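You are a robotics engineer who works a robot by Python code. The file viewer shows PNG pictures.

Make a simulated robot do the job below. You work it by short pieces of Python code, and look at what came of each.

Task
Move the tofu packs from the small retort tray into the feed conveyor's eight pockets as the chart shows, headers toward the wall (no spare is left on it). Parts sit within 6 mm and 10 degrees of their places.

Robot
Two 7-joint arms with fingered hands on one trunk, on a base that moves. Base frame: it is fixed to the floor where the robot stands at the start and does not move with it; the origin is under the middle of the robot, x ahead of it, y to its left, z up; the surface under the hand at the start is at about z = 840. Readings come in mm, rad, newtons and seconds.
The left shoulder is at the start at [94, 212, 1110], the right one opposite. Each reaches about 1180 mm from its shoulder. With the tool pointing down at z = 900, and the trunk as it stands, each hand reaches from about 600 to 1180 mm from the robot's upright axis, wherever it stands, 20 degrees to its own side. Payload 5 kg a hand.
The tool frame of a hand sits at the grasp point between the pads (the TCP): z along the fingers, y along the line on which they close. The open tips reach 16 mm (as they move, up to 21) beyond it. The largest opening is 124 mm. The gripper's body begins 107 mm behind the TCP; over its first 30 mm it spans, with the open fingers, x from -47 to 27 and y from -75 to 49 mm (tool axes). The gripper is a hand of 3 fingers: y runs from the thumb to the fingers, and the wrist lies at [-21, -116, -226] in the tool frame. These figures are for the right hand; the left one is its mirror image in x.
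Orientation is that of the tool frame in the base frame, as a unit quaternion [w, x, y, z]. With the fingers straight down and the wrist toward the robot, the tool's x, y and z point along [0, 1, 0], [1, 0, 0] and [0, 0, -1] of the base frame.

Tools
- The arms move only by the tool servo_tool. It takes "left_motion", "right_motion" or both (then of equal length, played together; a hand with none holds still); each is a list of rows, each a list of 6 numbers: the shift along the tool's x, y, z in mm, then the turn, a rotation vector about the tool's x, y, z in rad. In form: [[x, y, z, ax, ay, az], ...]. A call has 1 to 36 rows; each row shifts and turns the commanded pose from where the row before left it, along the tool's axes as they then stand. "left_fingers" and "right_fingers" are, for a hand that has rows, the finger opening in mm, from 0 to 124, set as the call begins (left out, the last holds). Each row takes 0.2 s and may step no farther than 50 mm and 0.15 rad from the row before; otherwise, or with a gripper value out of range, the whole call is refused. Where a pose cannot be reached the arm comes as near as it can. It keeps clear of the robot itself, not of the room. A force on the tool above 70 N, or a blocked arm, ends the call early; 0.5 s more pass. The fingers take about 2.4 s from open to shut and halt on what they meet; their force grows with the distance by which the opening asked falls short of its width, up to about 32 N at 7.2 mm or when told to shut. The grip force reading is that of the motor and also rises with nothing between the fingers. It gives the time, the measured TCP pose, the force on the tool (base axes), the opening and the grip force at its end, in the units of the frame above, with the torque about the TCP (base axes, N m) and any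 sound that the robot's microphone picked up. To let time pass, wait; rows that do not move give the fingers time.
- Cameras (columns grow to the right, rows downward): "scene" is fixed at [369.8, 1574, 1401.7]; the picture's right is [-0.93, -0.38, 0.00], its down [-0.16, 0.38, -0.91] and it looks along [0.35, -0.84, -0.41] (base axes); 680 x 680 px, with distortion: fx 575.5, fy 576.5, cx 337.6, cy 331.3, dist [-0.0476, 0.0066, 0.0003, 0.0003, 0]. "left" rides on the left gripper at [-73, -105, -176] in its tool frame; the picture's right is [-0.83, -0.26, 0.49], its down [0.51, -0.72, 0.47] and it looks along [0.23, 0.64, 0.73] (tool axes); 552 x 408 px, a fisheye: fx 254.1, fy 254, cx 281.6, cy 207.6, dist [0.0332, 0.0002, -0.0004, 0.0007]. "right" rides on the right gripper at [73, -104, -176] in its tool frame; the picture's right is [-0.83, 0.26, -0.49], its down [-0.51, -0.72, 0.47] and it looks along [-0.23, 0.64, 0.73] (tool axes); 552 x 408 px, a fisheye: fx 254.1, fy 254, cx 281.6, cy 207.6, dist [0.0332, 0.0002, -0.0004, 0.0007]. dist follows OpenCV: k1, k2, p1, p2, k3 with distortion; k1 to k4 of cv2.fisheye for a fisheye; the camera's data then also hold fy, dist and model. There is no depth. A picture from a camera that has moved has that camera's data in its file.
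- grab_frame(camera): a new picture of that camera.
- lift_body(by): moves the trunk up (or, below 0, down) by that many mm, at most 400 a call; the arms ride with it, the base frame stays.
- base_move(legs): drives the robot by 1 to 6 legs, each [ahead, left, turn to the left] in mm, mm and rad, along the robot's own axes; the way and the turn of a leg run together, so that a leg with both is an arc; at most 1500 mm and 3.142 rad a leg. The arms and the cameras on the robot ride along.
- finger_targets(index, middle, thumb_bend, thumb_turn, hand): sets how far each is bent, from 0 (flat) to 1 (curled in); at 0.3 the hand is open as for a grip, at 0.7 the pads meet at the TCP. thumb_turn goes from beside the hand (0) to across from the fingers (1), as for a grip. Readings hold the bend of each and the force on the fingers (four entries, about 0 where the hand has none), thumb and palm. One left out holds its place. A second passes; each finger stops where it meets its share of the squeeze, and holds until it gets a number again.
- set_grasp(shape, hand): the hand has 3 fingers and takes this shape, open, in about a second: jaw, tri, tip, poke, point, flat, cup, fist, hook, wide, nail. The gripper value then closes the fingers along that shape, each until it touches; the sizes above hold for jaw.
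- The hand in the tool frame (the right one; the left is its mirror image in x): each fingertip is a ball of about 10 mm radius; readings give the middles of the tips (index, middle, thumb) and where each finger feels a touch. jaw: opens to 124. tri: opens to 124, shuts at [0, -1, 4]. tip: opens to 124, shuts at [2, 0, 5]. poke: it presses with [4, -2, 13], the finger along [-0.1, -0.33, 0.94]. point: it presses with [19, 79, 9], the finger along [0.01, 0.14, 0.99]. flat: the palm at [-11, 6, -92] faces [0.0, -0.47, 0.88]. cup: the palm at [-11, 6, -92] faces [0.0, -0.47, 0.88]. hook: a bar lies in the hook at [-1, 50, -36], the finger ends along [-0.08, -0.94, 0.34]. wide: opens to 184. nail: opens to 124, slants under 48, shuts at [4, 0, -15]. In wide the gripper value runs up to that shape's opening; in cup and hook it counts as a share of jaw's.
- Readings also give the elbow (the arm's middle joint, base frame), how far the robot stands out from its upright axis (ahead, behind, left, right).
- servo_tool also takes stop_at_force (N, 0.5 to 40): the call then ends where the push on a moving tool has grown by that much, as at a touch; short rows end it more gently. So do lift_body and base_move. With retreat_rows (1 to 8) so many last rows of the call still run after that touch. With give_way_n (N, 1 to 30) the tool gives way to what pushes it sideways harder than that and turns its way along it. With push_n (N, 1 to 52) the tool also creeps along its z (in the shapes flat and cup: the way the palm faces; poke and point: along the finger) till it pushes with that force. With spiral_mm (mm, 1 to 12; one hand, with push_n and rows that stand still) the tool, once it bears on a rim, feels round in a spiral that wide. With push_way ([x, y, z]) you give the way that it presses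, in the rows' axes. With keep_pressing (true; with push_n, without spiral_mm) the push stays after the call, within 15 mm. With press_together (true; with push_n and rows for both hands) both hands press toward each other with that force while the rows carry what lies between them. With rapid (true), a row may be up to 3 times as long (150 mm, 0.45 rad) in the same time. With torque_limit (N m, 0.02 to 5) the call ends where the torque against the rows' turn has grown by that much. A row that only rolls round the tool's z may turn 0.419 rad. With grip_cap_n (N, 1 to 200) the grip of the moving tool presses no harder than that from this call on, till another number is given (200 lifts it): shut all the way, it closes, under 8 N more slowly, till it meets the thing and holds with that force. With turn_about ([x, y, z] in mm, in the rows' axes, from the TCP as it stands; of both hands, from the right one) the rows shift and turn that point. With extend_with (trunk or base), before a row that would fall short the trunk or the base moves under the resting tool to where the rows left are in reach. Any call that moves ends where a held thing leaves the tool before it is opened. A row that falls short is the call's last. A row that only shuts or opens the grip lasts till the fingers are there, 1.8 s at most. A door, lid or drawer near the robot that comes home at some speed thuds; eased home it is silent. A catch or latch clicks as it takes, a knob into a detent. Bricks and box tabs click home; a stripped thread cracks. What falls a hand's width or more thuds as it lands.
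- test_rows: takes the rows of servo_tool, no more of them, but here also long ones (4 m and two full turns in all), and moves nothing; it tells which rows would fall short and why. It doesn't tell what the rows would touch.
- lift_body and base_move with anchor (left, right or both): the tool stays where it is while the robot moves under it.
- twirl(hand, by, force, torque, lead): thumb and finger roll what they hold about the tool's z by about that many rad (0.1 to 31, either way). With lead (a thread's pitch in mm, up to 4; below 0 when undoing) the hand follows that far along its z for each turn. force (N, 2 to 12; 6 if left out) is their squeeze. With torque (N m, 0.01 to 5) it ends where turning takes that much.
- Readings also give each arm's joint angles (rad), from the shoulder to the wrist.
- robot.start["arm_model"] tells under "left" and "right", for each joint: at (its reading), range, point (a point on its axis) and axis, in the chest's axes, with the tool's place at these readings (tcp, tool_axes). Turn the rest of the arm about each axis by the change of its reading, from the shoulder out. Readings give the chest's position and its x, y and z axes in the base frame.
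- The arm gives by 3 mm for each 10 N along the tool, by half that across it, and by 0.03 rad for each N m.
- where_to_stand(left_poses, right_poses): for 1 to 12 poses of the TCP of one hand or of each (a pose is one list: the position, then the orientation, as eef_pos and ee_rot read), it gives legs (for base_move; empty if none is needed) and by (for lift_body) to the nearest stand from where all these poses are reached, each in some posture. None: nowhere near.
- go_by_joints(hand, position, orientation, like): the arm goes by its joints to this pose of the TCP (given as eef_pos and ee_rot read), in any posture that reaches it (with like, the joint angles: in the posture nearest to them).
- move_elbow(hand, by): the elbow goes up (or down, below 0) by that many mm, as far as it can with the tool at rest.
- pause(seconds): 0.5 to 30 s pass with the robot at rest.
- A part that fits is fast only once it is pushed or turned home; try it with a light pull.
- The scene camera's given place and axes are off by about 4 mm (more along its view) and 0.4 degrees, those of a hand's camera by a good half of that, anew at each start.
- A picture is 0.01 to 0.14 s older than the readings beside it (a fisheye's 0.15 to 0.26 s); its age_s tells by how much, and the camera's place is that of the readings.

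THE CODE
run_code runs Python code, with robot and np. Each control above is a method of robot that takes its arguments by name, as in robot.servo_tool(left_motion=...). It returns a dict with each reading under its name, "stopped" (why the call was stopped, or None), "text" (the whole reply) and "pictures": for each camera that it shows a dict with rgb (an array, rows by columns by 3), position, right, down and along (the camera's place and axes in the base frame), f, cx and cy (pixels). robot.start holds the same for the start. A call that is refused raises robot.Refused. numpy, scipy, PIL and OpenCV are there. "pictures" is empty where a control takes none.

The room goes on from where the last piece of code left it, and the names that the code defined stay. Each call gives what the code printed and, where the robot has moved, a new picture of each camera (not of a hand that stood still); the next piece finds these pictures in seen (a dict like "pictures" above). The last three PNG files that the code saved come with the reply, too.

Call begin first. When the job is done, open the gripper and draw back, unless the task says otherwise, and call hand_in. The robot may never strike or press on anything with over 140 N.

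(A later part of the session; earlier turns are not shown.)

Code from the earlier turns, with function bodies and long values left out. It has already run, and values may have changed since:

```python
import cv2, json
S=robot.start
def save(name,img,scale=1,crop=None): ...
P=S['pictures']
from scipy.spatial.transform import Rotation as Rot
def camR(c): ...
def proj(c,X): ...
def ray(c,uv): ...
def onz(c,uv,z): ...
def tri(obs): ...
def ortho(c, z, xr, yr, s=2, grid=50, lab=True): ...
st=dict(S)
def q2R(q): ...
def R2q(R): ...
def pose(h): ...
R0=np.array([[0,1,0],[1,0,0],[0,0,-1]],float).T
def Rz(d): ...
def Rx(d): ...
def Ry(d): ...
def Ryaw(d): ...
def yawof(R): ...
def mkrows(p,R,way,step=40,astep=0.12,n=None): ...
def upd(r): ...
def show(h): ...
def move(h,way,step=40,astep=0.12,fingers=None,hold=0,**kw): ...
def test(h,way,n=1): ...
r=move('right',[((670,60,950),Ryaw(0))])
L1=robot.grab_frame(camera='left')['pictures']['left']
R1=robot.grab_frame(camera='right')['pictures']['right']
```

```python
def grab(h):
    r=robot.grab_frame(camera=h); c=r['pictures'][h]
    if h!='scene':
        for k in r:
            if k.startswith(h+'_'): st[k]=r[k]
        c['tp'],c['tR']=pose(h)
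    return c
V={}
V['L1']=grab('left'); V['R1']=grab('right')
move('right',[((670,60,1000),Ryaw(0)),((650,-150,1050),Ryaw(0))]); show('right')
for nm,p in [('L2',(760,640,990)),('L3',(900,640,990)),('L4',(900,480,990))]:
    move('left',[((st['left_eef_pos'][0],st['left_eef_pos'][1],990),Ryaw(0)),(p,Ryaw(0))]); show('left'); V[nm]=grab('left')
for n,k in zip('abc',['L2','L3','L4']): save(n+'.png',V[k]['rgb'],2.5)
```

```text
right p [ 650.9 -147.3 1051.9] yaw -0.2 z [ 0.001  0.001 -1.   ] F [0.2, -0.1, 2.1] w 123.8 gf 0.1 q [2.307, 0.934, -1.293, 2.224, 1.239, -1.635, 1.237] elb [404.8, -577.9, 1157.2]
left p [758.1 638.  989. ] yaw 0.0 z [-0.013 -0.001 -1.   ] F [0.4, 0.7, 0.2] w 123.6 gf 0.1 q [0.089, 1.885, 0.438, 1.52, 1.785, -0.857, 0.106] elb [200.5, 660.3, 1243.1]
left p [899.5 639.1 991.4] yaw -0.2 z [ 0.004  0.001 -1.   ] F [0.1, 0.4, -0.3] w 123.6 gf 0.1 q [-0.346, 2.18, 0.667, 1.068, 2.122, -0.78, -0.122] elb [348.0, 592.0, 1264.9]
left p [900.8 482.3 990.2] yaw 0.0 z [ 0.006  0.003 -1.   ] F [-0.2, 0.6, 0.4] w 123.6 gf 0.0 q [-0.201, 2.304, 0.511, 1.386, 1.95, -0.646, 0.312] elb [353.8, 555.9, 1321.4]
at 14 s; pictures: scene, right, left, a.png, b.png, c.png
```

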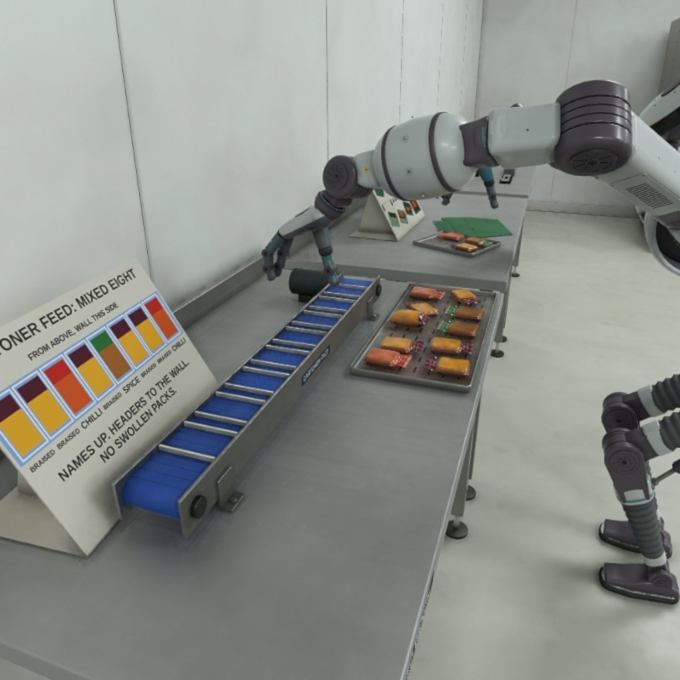

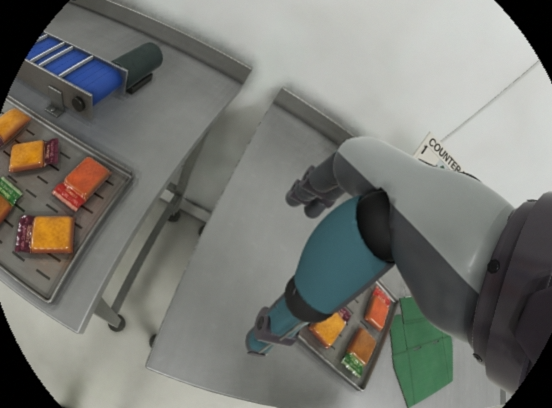

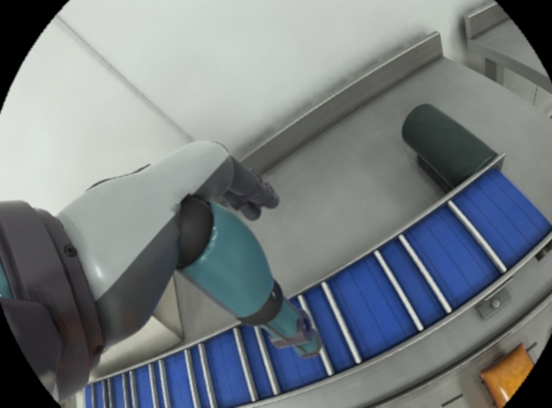

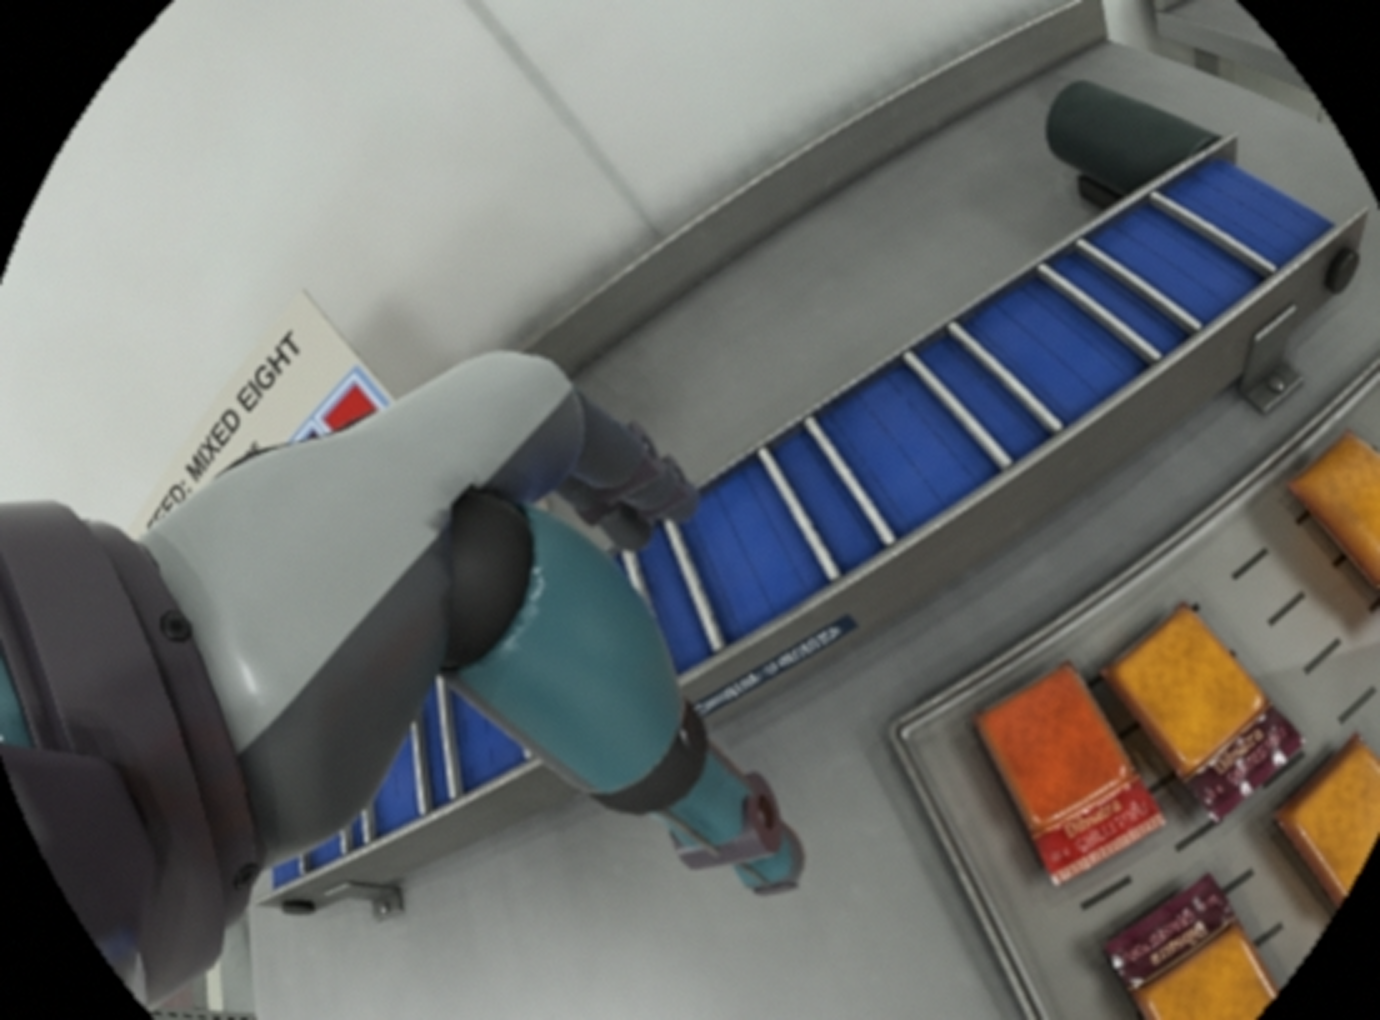

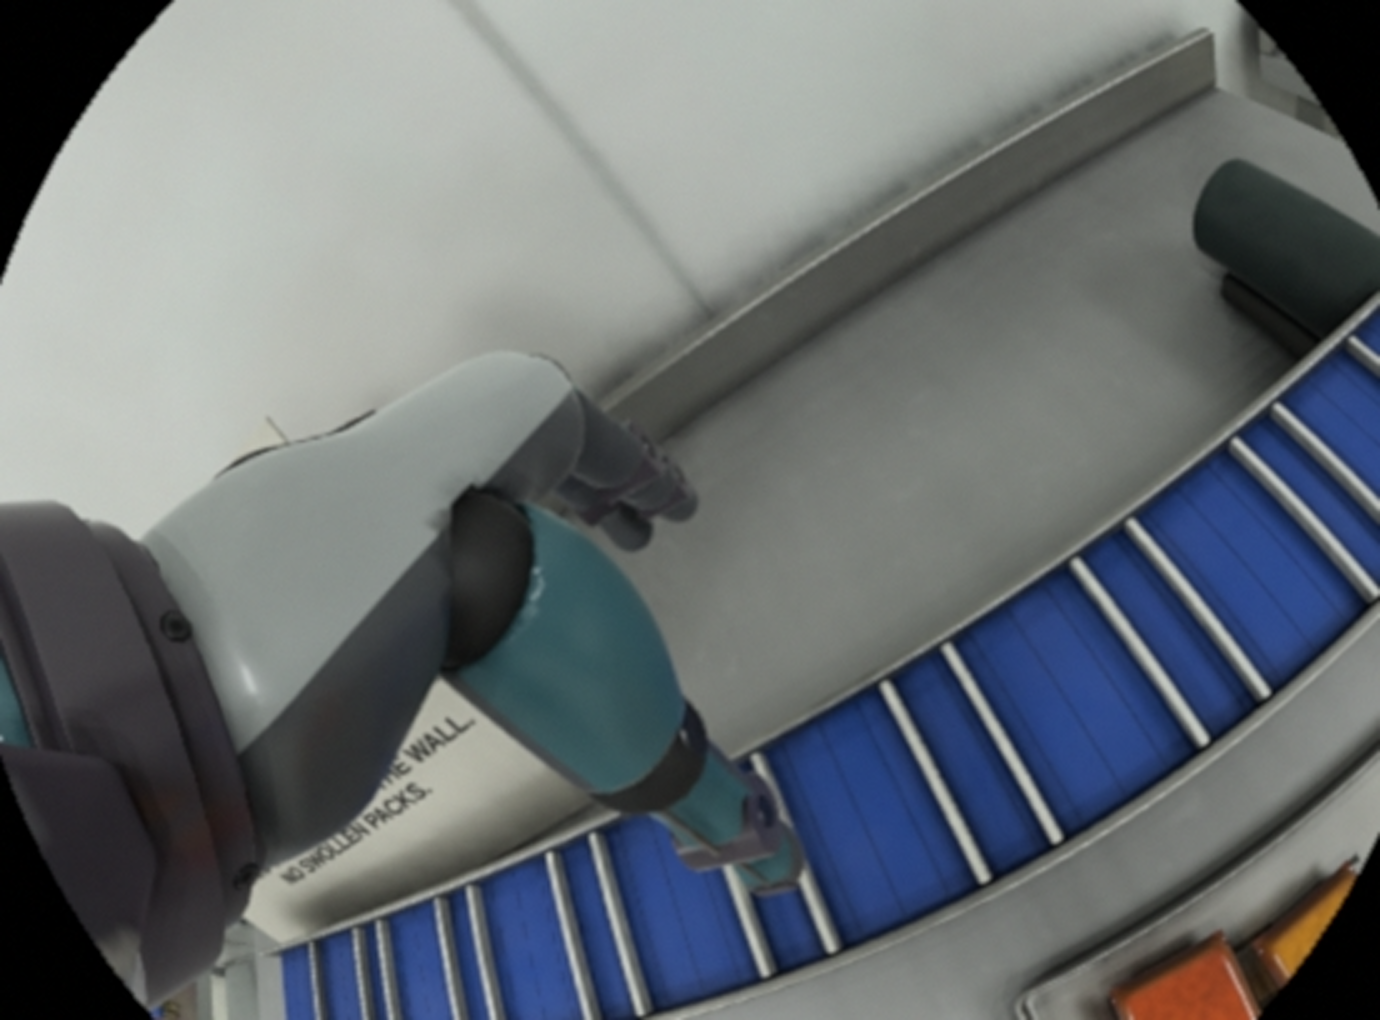

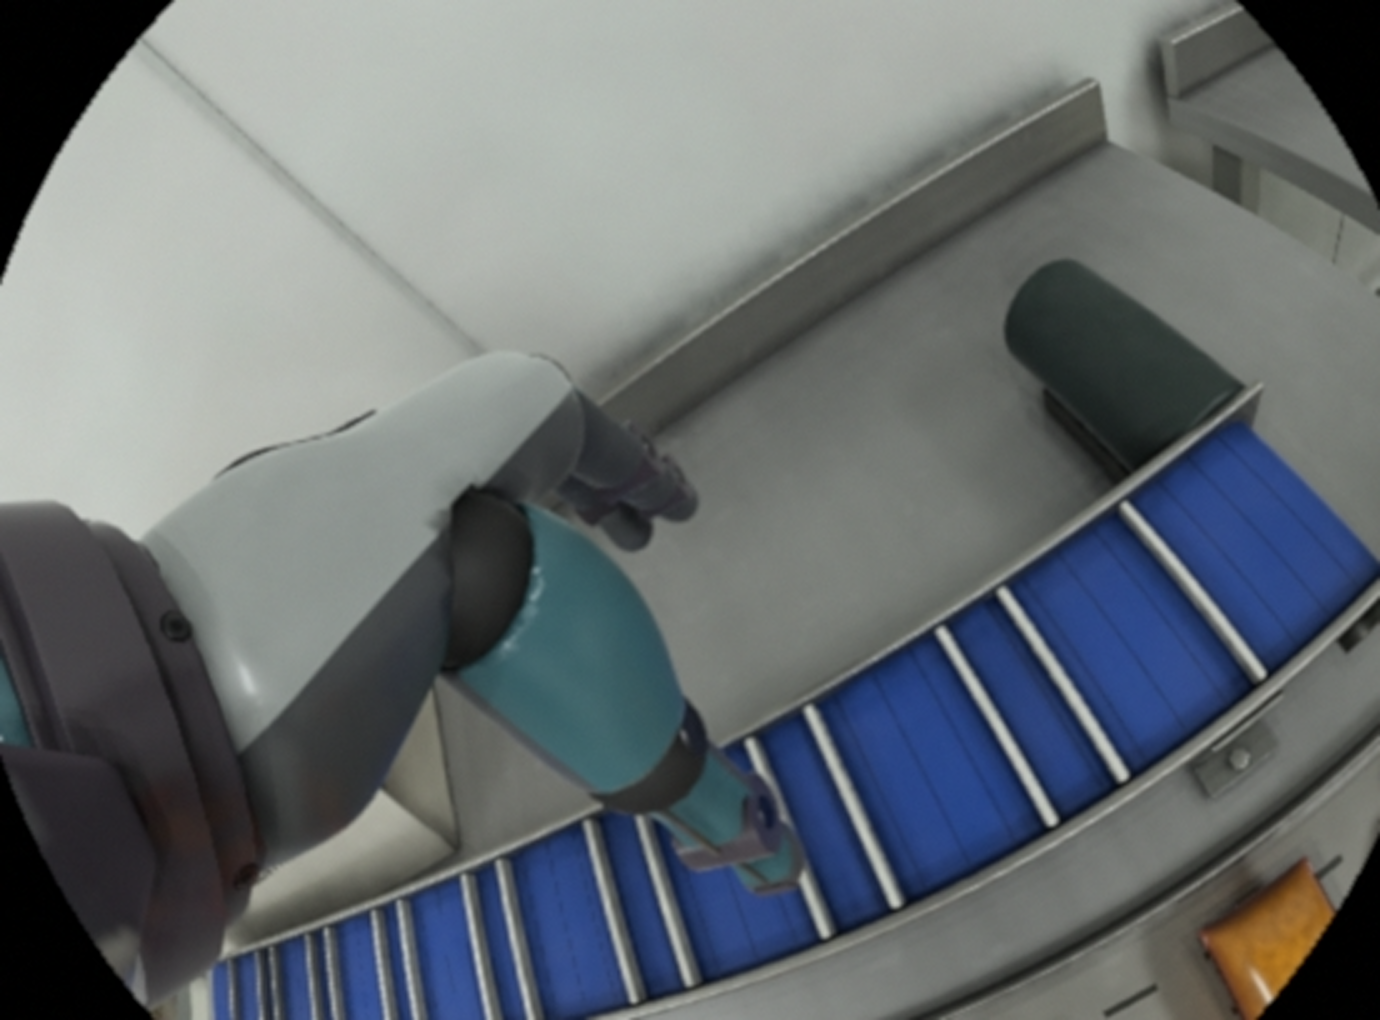

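```python
def u(x,y,s=2.5): return ((x+0.5)/s-0.5,(y+0.5)/s-0.5)
print('f1 far',tri([(V['L2'],u(1155,197)),(V['L4'],u(1125,507)),(V['L3'],u(1352,342))]))
print('f1 near',tri([(V['L2'],u(1272,268)),(V['L4'],u(1260,677))]))
print('f2 far',tri([(V['L2'],u(1081,244)),(V['L4'],u(1003,592)),(V['L3'],u(1277,408))]))
print('f3 far',tri([(V['L2'],u(1043,268)),(V['L4'],u(941,631)),(V['L3'],u(1236,444))]))
print('f4 far',tri([(V['L2'],u(954,327)),(V['L4'],u(810,709)),(V['L3'],u(1131,523))]))
print('f4 near',tri([(V['L2'],u(1058,426)),(V['L4'],u(897,905)),(V['L3'],u(1266,695))]))
print('f5 near',tri([(V['L2'],u(1007,463)),(V['L4'],u(827,935)),(V['L3'],u(1204,742))]))
print('rail corner',tri([(V['L2'],u(1236,137)),(V['L4'],u(1261,385))]))
print('table back corner',tri([(V['L2'],u(1108,40)),(V['L4'],u(1108,141)),(V['L3'],u(1216,87))]))
print('splash top',tri([(V['L4'],u(1094,79)),(V['L3'],u(1209,30))]))
for n,k in zip('abc',['L2','L3','L4']): save(n+'.png',ortho(V[k],905,(740,960),(200,760),2.5,grid=20))
```

```text
f1 far (array([901.06107118, 315.7421461 , 913.60791423]), [1.3, 0.4, 1.0])
f1 near (array([812.46414952, 314.21970531, 916.67126403]), [1.2, 1.2])
f2 far (array([897.91544291, 380.17837243, 914.35002287]), [1.3, 0.4, 1.1])
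f3 far (array([896.03642412, 410.43945949, 915.22265251]), [1.1, 0.2, 0.9])
f4 far (array([893.55727636, 474.15029194, 914.68459902]), [1.2, 0.2, 1.4])
f4 near (array([804.9668255 , 470.54320284, 916.69091984]), [1.5, 1.1, 0.9])
f5 near (array([803.77560428, 500.27580913, 915.58342844]), [1.5, 0.9, 1.3])
rail corner (array([913.00210194, 220.1475697 , 910.94576236]), [1.1, 1.1])
table back corner (array([1210.61877581,   53.4777339 ,  841.52488122]), [2.2, 1.5, 0.7])
splash top (array([1215.71207571,   51.23251037,  900.02446314]), [1.0, 1.0])
at 14 s; pictures: a.png, b.png, c.png
```

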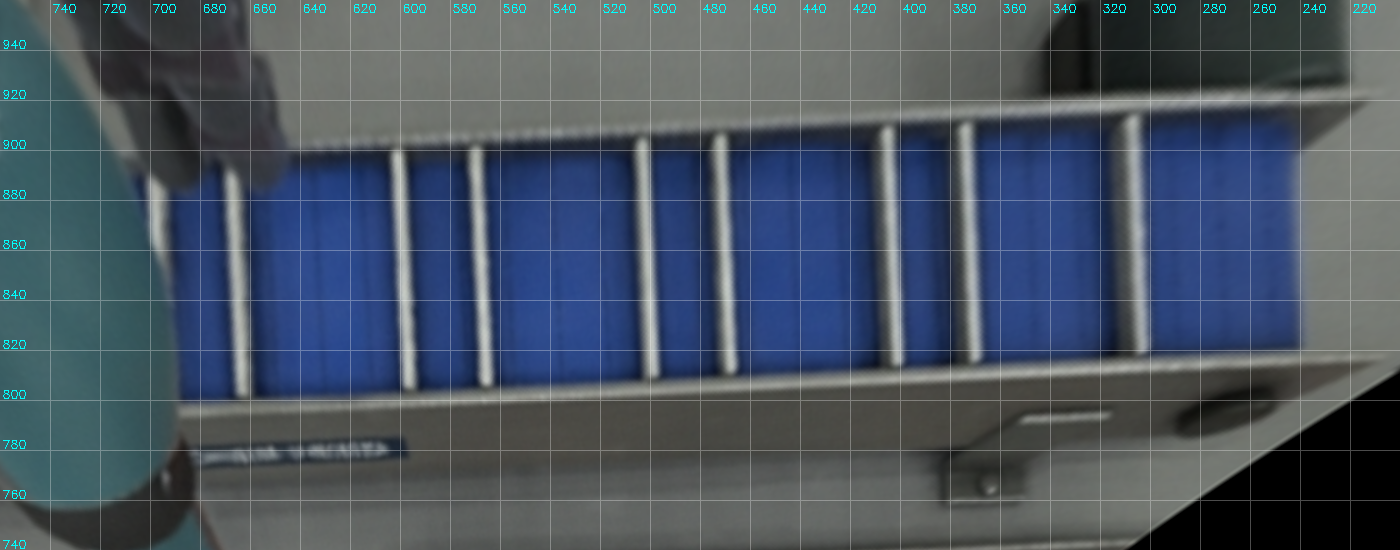

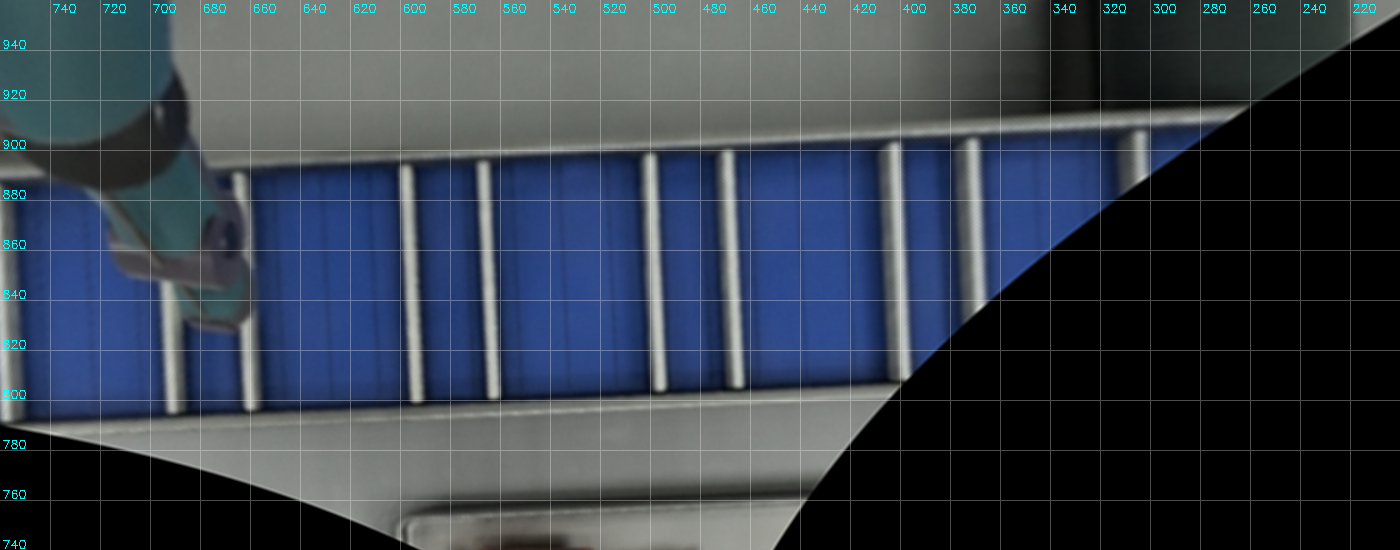

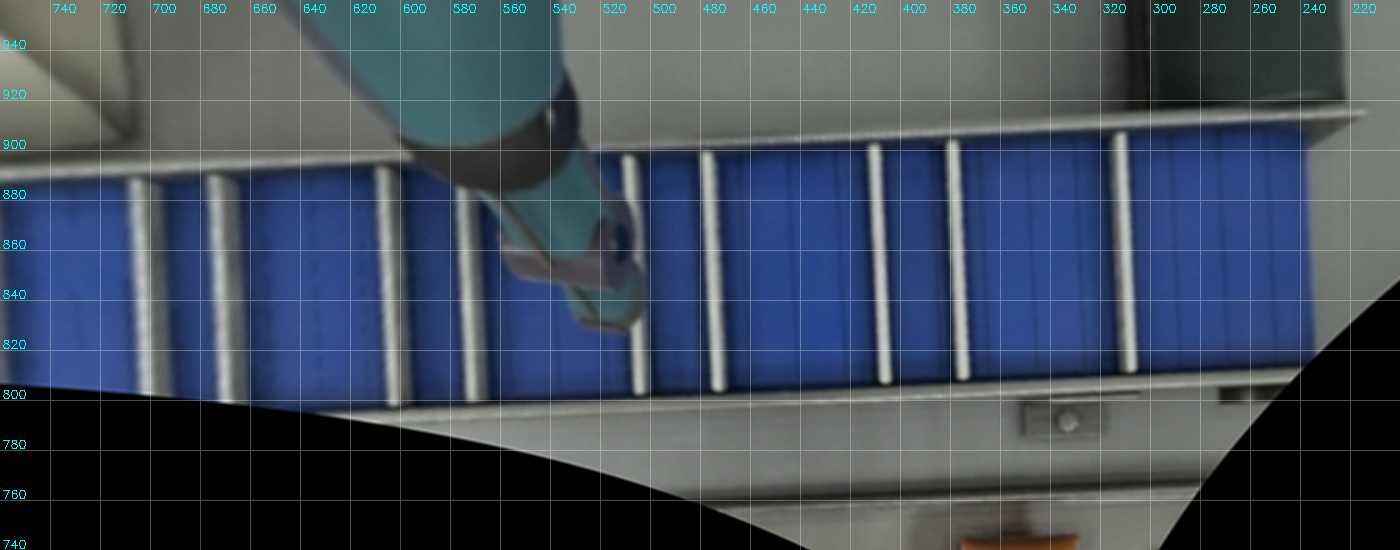

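```python
from scipy.optimize import least_squares
AM=S['arm_model']
def fk(h,q,ch=None,full=False):
    m=AM[h]; R=np.eye(3); t=np.zeros(3); pts=[];axs=[]
    cp,cR=ch if ch is not None else (np.array(st['chest position']),np.array(st['chest axes']).T)
    for i in range(7):
        p=np.array(m['point'][i]); a=np.array(m['axis'][i]); a=a/np.linalg.norm(a)
        pts.append(cp+cR@(R@p+t)); axs.append(cR@R@a)
        Ri=Rot.from_rotvec(a*(q[i]-m['at'][i])).as_matrix()
        t=t+R@(p-Ri@p); R=R@Ri
    p=cp+cR@(R@np.array(m['tcp'])+t); Rt=cR@R@np.array(m['tool_axes']).T
    return (p,Rt,np.array(pts),np.array(axs)) if full else (p,Rt)
print(fk('left',st['left_joint angles']),pose('left'))
def ik(h,p,R,q0,ch=None,it=60):
    lo,hi=np.array(AM[h]['range']).T; q=np.array(q0,float); mid=(lo+hi)/2; hw=(hi-lo)/2
    for k in range(it):
        pp,RR,pts,axs=fk(h,q,ch,True)
        e=np.r_[(np.array(p)-pp)/300,Rot.from_matrix(R@RR.T).as_rotvec()]
        J=np.r_[np.cross(axs,pp-pts).T/300,axs.T]
        Ji=J.T@np.linalg.inv(J@J.T+1e-3*np.eye(6))
        g=-((q-mid)/hw)**5*0.3 if k<it-8 else np.zeros(7)
        dq=Ji@e+(np.eye(7)-Ji@J)@g
        q=np.clip(q+dq*min(1,0.3/max(np.abs(dq).max(),1e-9)),lo,hi)
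    return q,np.linalg.norm(e)*300,np.minimum(q-lo,hi-q).min(),pts
cR=np.array(st['chest axes']).T; cp=np.array(st['chest position'])
for dx,dy in [(0,250),(0,400)]:
  ch=(cp+[dx,dy,0],cR); print('base',dx,dy)
  for nm,p in [('A',(690,543,860)),('D',(580,438,860)),('I',(710,130,860)),('J',(605,112,860)),('P8',(845,345,925)),('P4',(830,720,925)),('P1',(818,1005,925))]:
    q0,e,m,_=ik('left',p,Ryaw(0),[0.398,1.407,0.492,1.782,1.379,-1.236,0.141],ch)
    out=[]
    for sg in (-1,1):
        q=q0
        for y in (30,60,90):
            q,e,m,pts=ik('left',p,Ryaw(sg*y),q,ch,30)
        out.append('%d: e%.0f m%.2f q%s el%s'%(sg*90,e,m,q.round(1),pts[3].round()))
    print(nm,*out)
```

```text
(array([899.91774207, 480.7702821 , 989.03934607]), array([[ 0.00174979,  1.0000678 ,  0.00645286],
       [ 0.99999027, -0.00175833,  0.00411356],
       [ 0.00408232,  0.00644571, -1.00006063]])) (array([900.8, 482.3, 990.2]), array([[-8.00233668e-06,  9.99983995e-01,  5.65765203e-03],
       [ 9.99995999e-01, -8.00233668e-06,  2.82882602e-03],
       [ 2.82882602e-03,  5.65765203e-03, -9.99979994e-01]]))
base 0 250
A -90: e0 m0.52 q[-0.6  2.1  1.1  1.7  2.3 -1.  -1.2] el[ 334.  871. 1181.] 90: e0 m0.12 q[-0.4  2.4  0.8  1.9  1.5 -1.6  2.7] el[ 438.  747. 1287.]
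D -90: e0 m0.40 q[-0.5  2.   1.   2.1  2.2 -0.8 -0.9] el[ 319.  875. 1202.] 90: e3 m0.00 q[-0.4  2.6  0.9  2.2  1.7 -1.7  3. ] el[ 466.  698. 1303.]
I -90: e85 m0.00 q[-0.9  2.6  1.4  1.7  1.9 -0.8 -0.5] el[ 513.  692. 1152.] 90: e316 m0.00 q[-0.8  2.6  1.3  1.7  1.7 -1.9  3. ] el[ 510.  693. 1176.]
J -90: e59 m0.00 q[-0.8  2.6  1.3  1.9  1.8 -0.7 -0.2] el[ 510.  692. 1170.] 90: e271 m0.00 q[-0.7  2.6  1.3  1.9  1.8 -1.8  3. ] el[ 501.  693. 1216.]
P8 -90: e0 m0.04 q[-0.8  2.5  1.4  1.3  2.3 -1.1 -1. ] el[ 500.  710. 1169.] 90: e181 m0.00 q[-0.7  2.6  1.3  1.4  1.5 -2.   2.6] el[ 504.  693. 1205.]
P4 -90: e0 m0.34 q[-0.8  2.2  1.3  1.   2.4 -1.5 -1.6] el[ 409.  820. 1163.] 90: e0 m0.18 q[-0.4  2.4  0.8  1.5  1.5 -1.6  2.1] el[ 420.  772. 1280.]
P1 -90: e72 m0.10 q[-0.9  2.3  1.6  0.3  2.1 -1.9 -2. ] el[ 470.  758. 1143.] 90: e0 m0.36 q[-0.4  2.2  0.6  1.1  1.4 -1.3  1.7] el[ 368.  833. 1245.]
base 0 400
A -90: e0 m0.33 q[-0.7  2.2  1.2  1.8  2.2 -0.9 -0.9] el[ 408.  966. 1186.] 90: e44 m0.00 q[-0.6  2.6  1.1  1.9  1.6 -1.8  2.9] el[ 495.  845. 1234.]
D -90: e0 m0.25 q[-0.6  2.3  1.1  2.1  2.  -0.7 -0.5] el[ 428.  941. 1213.] 90: e99 m0.00 q[-0.7  2.6  1.2  2.1  1.7 -1.8  3. ] el[ 498.  844. 1229.]
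I -90: e270 m0.00 q[-0.9  2.6  1.4  1.6  1.8 -0.8 -0.3] el[ 514.  842. 1132.] 90: e459 m0.00 q[-0.8  2.6  1.3  1.6  1.8 -1.9  3. ] el[ 509.  843. 1181.]
J -90: e248 m0.00 q[-0.9  2.6  1.4  1.8  1.6 -0.8  0. ] el[ 514.  842. 1137.] 90: e416 m0.00 q[-0.7  2.6  1.3  1.8  1.9 -1.7  3. ] el[ 500.  843. 1221.]
P8 -90: e126 m0.00 q[-0.9  2.6  1.5  1.3  2.2 -1.1 -0.8] el[ 512.  842. 1158.] 90: e341 m0.00 q[-0.8  2.6  1.3  1.4  1.6 -2.   2.7] el[ 507.  842. 1193.]
P4 -90: e0 m0.29 q[-0.8  2.3  1.3  1.2  2.4 -1.3 -1.3] el[ 425.  954. 1172.] 90: e0 m0.03 q[-0.5  2.5  0.9  1.5  1.5 -1.7  2.3] el[ 470.  860. 1278.]
P1 -90: e0 m0.25 q[-0.9  2.3  1.4  0.6  2.3 -1.8 -1.8] el[ 430.  952. 1144.] 90: e0 m0.30 q[-0.4  2.3  0.7  1.4  1.4 -1.5  2. ] el[ 377.  964. 1272.]
at 14 s; pictures: none, as the robot has not moved
```

```python
PT=[('A',(690,543,860)),('C',(550,530,860)),('D',(580,438,860)),('F',(570,330,860)),('H',(680,253,860)),('I',(710,130,860)),('J',(605,112,860)),('P8',(845,345,925)),('P6',(838,535,925)),('P4',(830,720,925)),('P3',(826,815,925)),('P1',(818,1005,925))]
for dx,dy,qs in [(0,0,[0.398,1.407,0.492,1.782,1.379,-1.236,0.141]),(0,250,[2.203,0.48,-1.443,2.079,1.004,-1.679,1.531])]:
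  ch=(cp+[dx,dy,0],cR); print('base',dx,dy)
  for nm,p in PT:
    q0,e,m,_=ik('left',p,Ryaw(0),qs,ch)
    out=[]
    for sg in (-1,1):
        q=q0
        for y in (30,60,90):
            q,e,m,pts=ik('left',p,Ryaw(sg*y),q,ch,30)
        out.append('%d: e%.0f m%.2f q%s el%s'%(sg*90,e,m,q.round(1),pts[3].round()))
    print(nm,*out)
```

```text
base 0 0
A -90: e0 m0.46 q[-0.6  1.9  1.   1.4  2.4 -1.4 -1.6] el[ 275.  652. 1165.] 90: e0 m0.42 q[-0.2  2.1  0.5  1.8  1.3 -1.5  2.3] el[ 313.  603. 1283.]
C -90: e0 m0.60 q[ 0.1  1.6  0.4  1.7  2.2 -1.4 -1.5] el[ 131.  689. 1115.] 90: e0 m0.31 q[ 0.2  1.9  0.2  2.2  1.2 -1.6  2.4] el[ 200.  656. 1258.]
D -90: e0 m0.58 q[-0.2  1.7  0.6  1.8  2.3 -1.2 -1.4] el[ 184.  680. 1165.] 90: e0 m0.30 q[-0.1  2.2  0.4  2.2  1.4 -1.6  2.6] el[ 296.  599. 1311.]
F -90: e0 m0.49 q[-0.3  1.8  0.8  2.   2.2 -1.  -1.2] el[ 220.  669. 1180.] 90: e0 m0.19 q[-0.2  2.3  0.6  2.3  1.5 -1.6  2.8] el[ 370.  547. 1318.]
H -90: e0 m0.49 q[-0.6  2.1  1.1  1.8  2.3 -1.  -1.1] el[ 345.  614. 1184.] 90: e0 m0.07 q[-0.5  2.5  0.9  2.   1.6 -1.7  2.7] el[ 455.  476. 1286.]
I -90: e0 m0.28 q[-0.7  2.3  1.2  1.8  2.2 -0.9 -0.9] el[ 425.  551. 1182.] 90: e62 m0.00 q[-0.7  2.6  1.1  1.8  1.6 -1.9  2.8] el[ 499.  444. 1221.]
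J -90: e0 m0.37 q[-0.6  2.2  1.1  2.1  2.1 -0.8 -0.8] el[ 386.  581. 1205.] 90: e44 m0.00 q[-0.6  2.6  1.1  2.1  1.7 -1.8  3. ] el[ 492.  445. 1245.]
P8 -90: e0 m0.27 q[-0.8  2.3  1.3  1.1  2.4 -1.4 -1.4] el[ 432.  547. 1167.] 90: e0 m0.04 q[-0.5  2.5  0.9  1.5  1.5 -1.7  2.3] el[ 469.  465. 1273.]
P6 -90: e0 m0.29 q[-0.8  2.3  1.4  0.7  2.4 -1.6 -1.7] el[ 427.  554. 1151.] 90: e0 m0.23 q[-0.4  2.3  0.7  1.4  1.4 -1.5  2. ] el[ 408.  538. 1272.]
P4 -90: e59 m0.11 q[-0.9  2.3  1.6  0.3  2.1 -1.9 -2. ] el[ 478.  496. 1142.] 90: e0 m0.33 q[-0.4  2.2  0.7  1.1  1.4 -1.4  1.7] el[ 378.  574. 1248.]
P3 -90: e112 m0.15 q[-0.9  2.2  1.5  0.4  2.2 -1.9 -2. ] el[ 446.  536. 1142.] 90: e0 m0.34 q[-0.5  2.2  0.7  0.9  1.5 -1.3  1.5] el[ 385.  576. 1224.]
P1 -90: e255 m0.07 q[-0.9  2.1  1.   0.3  2.8 -1.8 -2.3] el[ 418.  564. 1086.] 90: e67 m0.30 q[-0.8  2.3  0.6  0.3  1.9 -1.   1.1] el[ 447.  535. 1093.]
base 0 250
A -90: e0 m0.63 q[ 1.7  1.1 -1.   1.7  1.9 -1.4 -1. ] el[ 327.  869. 1018.] 90: e0 m0.08 q[ 2.4  0.8 -1.9  1.9  1.3 -1.9  2.6] el[ 435.  792. 1178.]
C -90: e0 m0.39 q[ 1.6  1.3 -1.   2.1  2.  -1.2 -0.9] el[ 224.  918. 1051.] 90: e0 m0.03 q[ 2.4  0.9 -2.   2.3  1.4 -2.   2.9] el[ 398.  826. 1184.]
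D -90: e0 m0.40 q[ 1.7  1.1 -1.1  2.1  1.8 -1.2 -0.7] el[ 308.  881. 1025.] 90: e6 m0.00 q[ 2.5  0.7 -2.   2.2  1.6 -1.9  3. ] el[ 472.  732. 1231.]
F -90: e0 m0.35 q[ 1.8  0.9 -1.2  2.2  1.7 -1.2 -0.4] el[ 383.  830. 1013.] 90: e39 m0.00 q[ 2.7  0.3 -2.2  2.1  1.8 -1.6  3. ] el[ 509.  589. 1319.]
H -90: e0 m0.67 q[ 1.8  0.7 -1.2  1.8  1.7 -1.2 -0.5] el[469. 736. 999.] 90: e0 m0.04 q[ 2.5  0.2 -2.1  1.7  1.8 -1.8  3. ] el[ 545.  527. 1263.]
I -90: e0 m0.81 q[ 1.9  0.4 -1.2  1.7  1.6 -1.2 -0.4] el[527. 629. 996.] 90: e0 m0.10 q[ 2.5 -0.  -2.   1.4  1.8 -1.8  2.9] el[ 553.  405. 1243.]
J -90: e0 m0.58 q[ 1.9  0.5 -1.3  1.9  1.5 -1.1 -0.2] el[ 520.  650. 1001.] 90: e17 m0.00 q[ 2.7 -0.1 -2.1  1.7  2.1 -1.6  3. ] el[ 516.  365. 1322.]
P8 -90: e0 m0.57 q[ 2.   0.6 -1.1  1.3  1.8 -1.4 -0.9] el[ 506.  694. 1039.] 90: e0 m0.13 q[ 2.5  0.3 -2.   1.3  1.6 -1.9  2.5] el[ 546.  563. 1237.]
P6 -90: e0 m0.46 q[ 2.   0.8 -1.1  1.2  1.9 -1.6 -1.1] el[ 447.  779. 1050.] 90: e0 m0.11 q[ 2.4  0.6 -1.9  1.5  1.3 -1.9  2.3] el[ 491.  714. 1207.]
P4 -90: e0 m0.30 q[ 2.   0.9 -1.1  1.   2.  -1.7 -1.4] el[ 415.  815. 1074.] 90: e0 m0.12 q[ 2.3  0.9 -1.7  1.5  1.1 -1.9  2.1] el[ 418.  812. 1156.]
P3 -90: e0 m0.19 q[ 2.1  0.9 -1.2  0.7  1.9 -1.8 -1.6] el[ 426.  807. 1093.] 90: e0 m0.16 q[ 2.2  1.  -1.6  1.4  1.  -1.8  1.9] el[ 386.  842. 1130.]
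P1 -90: e73 m0.00 q[ 2.1  0.9 -0.7  0.3  1.3 -2.  -2. ] el[ 458.  767. 1174.] 90: e0 m0.31 q[ 2.1  1.1 -1.3  1.1  0.8 -1.7  1.5] el[ 358.  861. 1092.]
at 14 s; pictures: none, as the robot has not moved
```

```python
def look(name,p,R,h='left',via=None):
    r=move(h,(via or [])+[(p,R)],step=35,astep=0.11)
    upd(robot.pause(seconds=0.8)); V[name]=grab(h); show(h); return r
look('T1',(720,620,985),Ryaw(0))
look('T2',(680,520,975),Ryaw(45))
look('T3',(600,520,960),Ryaw(90))
look('T4',(570,380,960),Ryaw(75))
look('T5',(690,420,975),Ryaw(0))
look('T6',(760,330,985),Ryaw(-45))
look('T7',(760,330,985),Ryaw(-90))
look('T8',(760,100,985),Ryaw(-90))
def mont(ims,cols):
    while len(ims)%cols: ims.append(np.zeros_like(ims[0]))
    return np.vstack([np.hstack(ims[i:i+cols]) for i in range(0,len(ims),cols)])
save('a.png',mont([ortho(V['T%d'%i],843,(490,780),(40,630),1.2,grid=0) for i in range(1,9)],2))
```

```text
left p [720.1 616.6 985.4] yaw 0.0 z [ 0.003  0.003 -1.   ] F [0.1, -0.4, 0.0] w 123.6 gf 0.1 q [0.342, 1.841, 0.218, 1.669, 1.703, -0.853, 0.201] elb [165.3, 670.7, 1233.9]
left p [680.1 521.2 975.1] yaw 45.1 z [-0.005 -0.002 -1.   ] F [0.1, -0.5, -0.3] w 123.6 gf 0.1 q [0.316, 2.101, 0.157, 2.011, 1.288, -1.115, 1.555] elb [197.2, 621.8, 1340.0]
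left p [599.3 520.  959.7] yaw 90.0 z [-0.002 -0.006 -1.   ] F [0.7, -0.5, -0.3] w 123.6 gf 0.1 q [0.262, 2.213, 0.157, 2.084, 1.492, -1.484, 2.293] elb [226.4, 588.9, 1379.3]
left p [569.6 380.5 960.4] yaw 74.9 z [ 0.003  0.008 -1.   ] F [0.7, 0.0, 0.2] w 123.6 gf 0.0 q [0.197, 2.334, 0.335, 2.318, 1.501, -1.442, 2.398] elb [261.4, 548.7, 1413.6]
left p [692.2 418.8 973.7] yaw 0.3 z [ 0.001 -0.004 -1.   ] F [0.4, -0.3, -0.1] w 123.6 gf 0.1 q [0.29, 2.03, 0.239, 2.047, 1.445, -0.771, 0.817] elb [195.6, 636.2, 1314.3]
left p [759.4 330.6 984.8] yaw -45.0 z [-0.002  0.004 -1.   ] F [0.5, -0.1, 1.0] w 123.6 gf 0.1 q [-0.169, 2.107, 0.707, 1.752, 2.155, -0.764, -0.393] elb [297.4, 610.0, 1284.0]
left p [758.3 330.5 984.7] yaw -90.2 z [-0.004 -0.004 -1.   ] F [-0.3, 0.6, -0.5] w 123.6 gf 0.0 q [-0.449, 2.182, 0.991, 1.459, 2.503, -1.255, -1.311] elb [366.2, 585.9, 1245.4]
left p [762.1 100.6 984.1] yaw -90.2 z [ 0.004 -0.002 -1.   ] F [0.6, -0.3, 0.7] w 123.6 gf 0.0 q [-0.534, 2.424, 1.134, 1.592, 2.424, -1.007, -0.986] elb [445.1, 500.8, 1260.0]
at 37 s; pictures: scene, left, a.png
```

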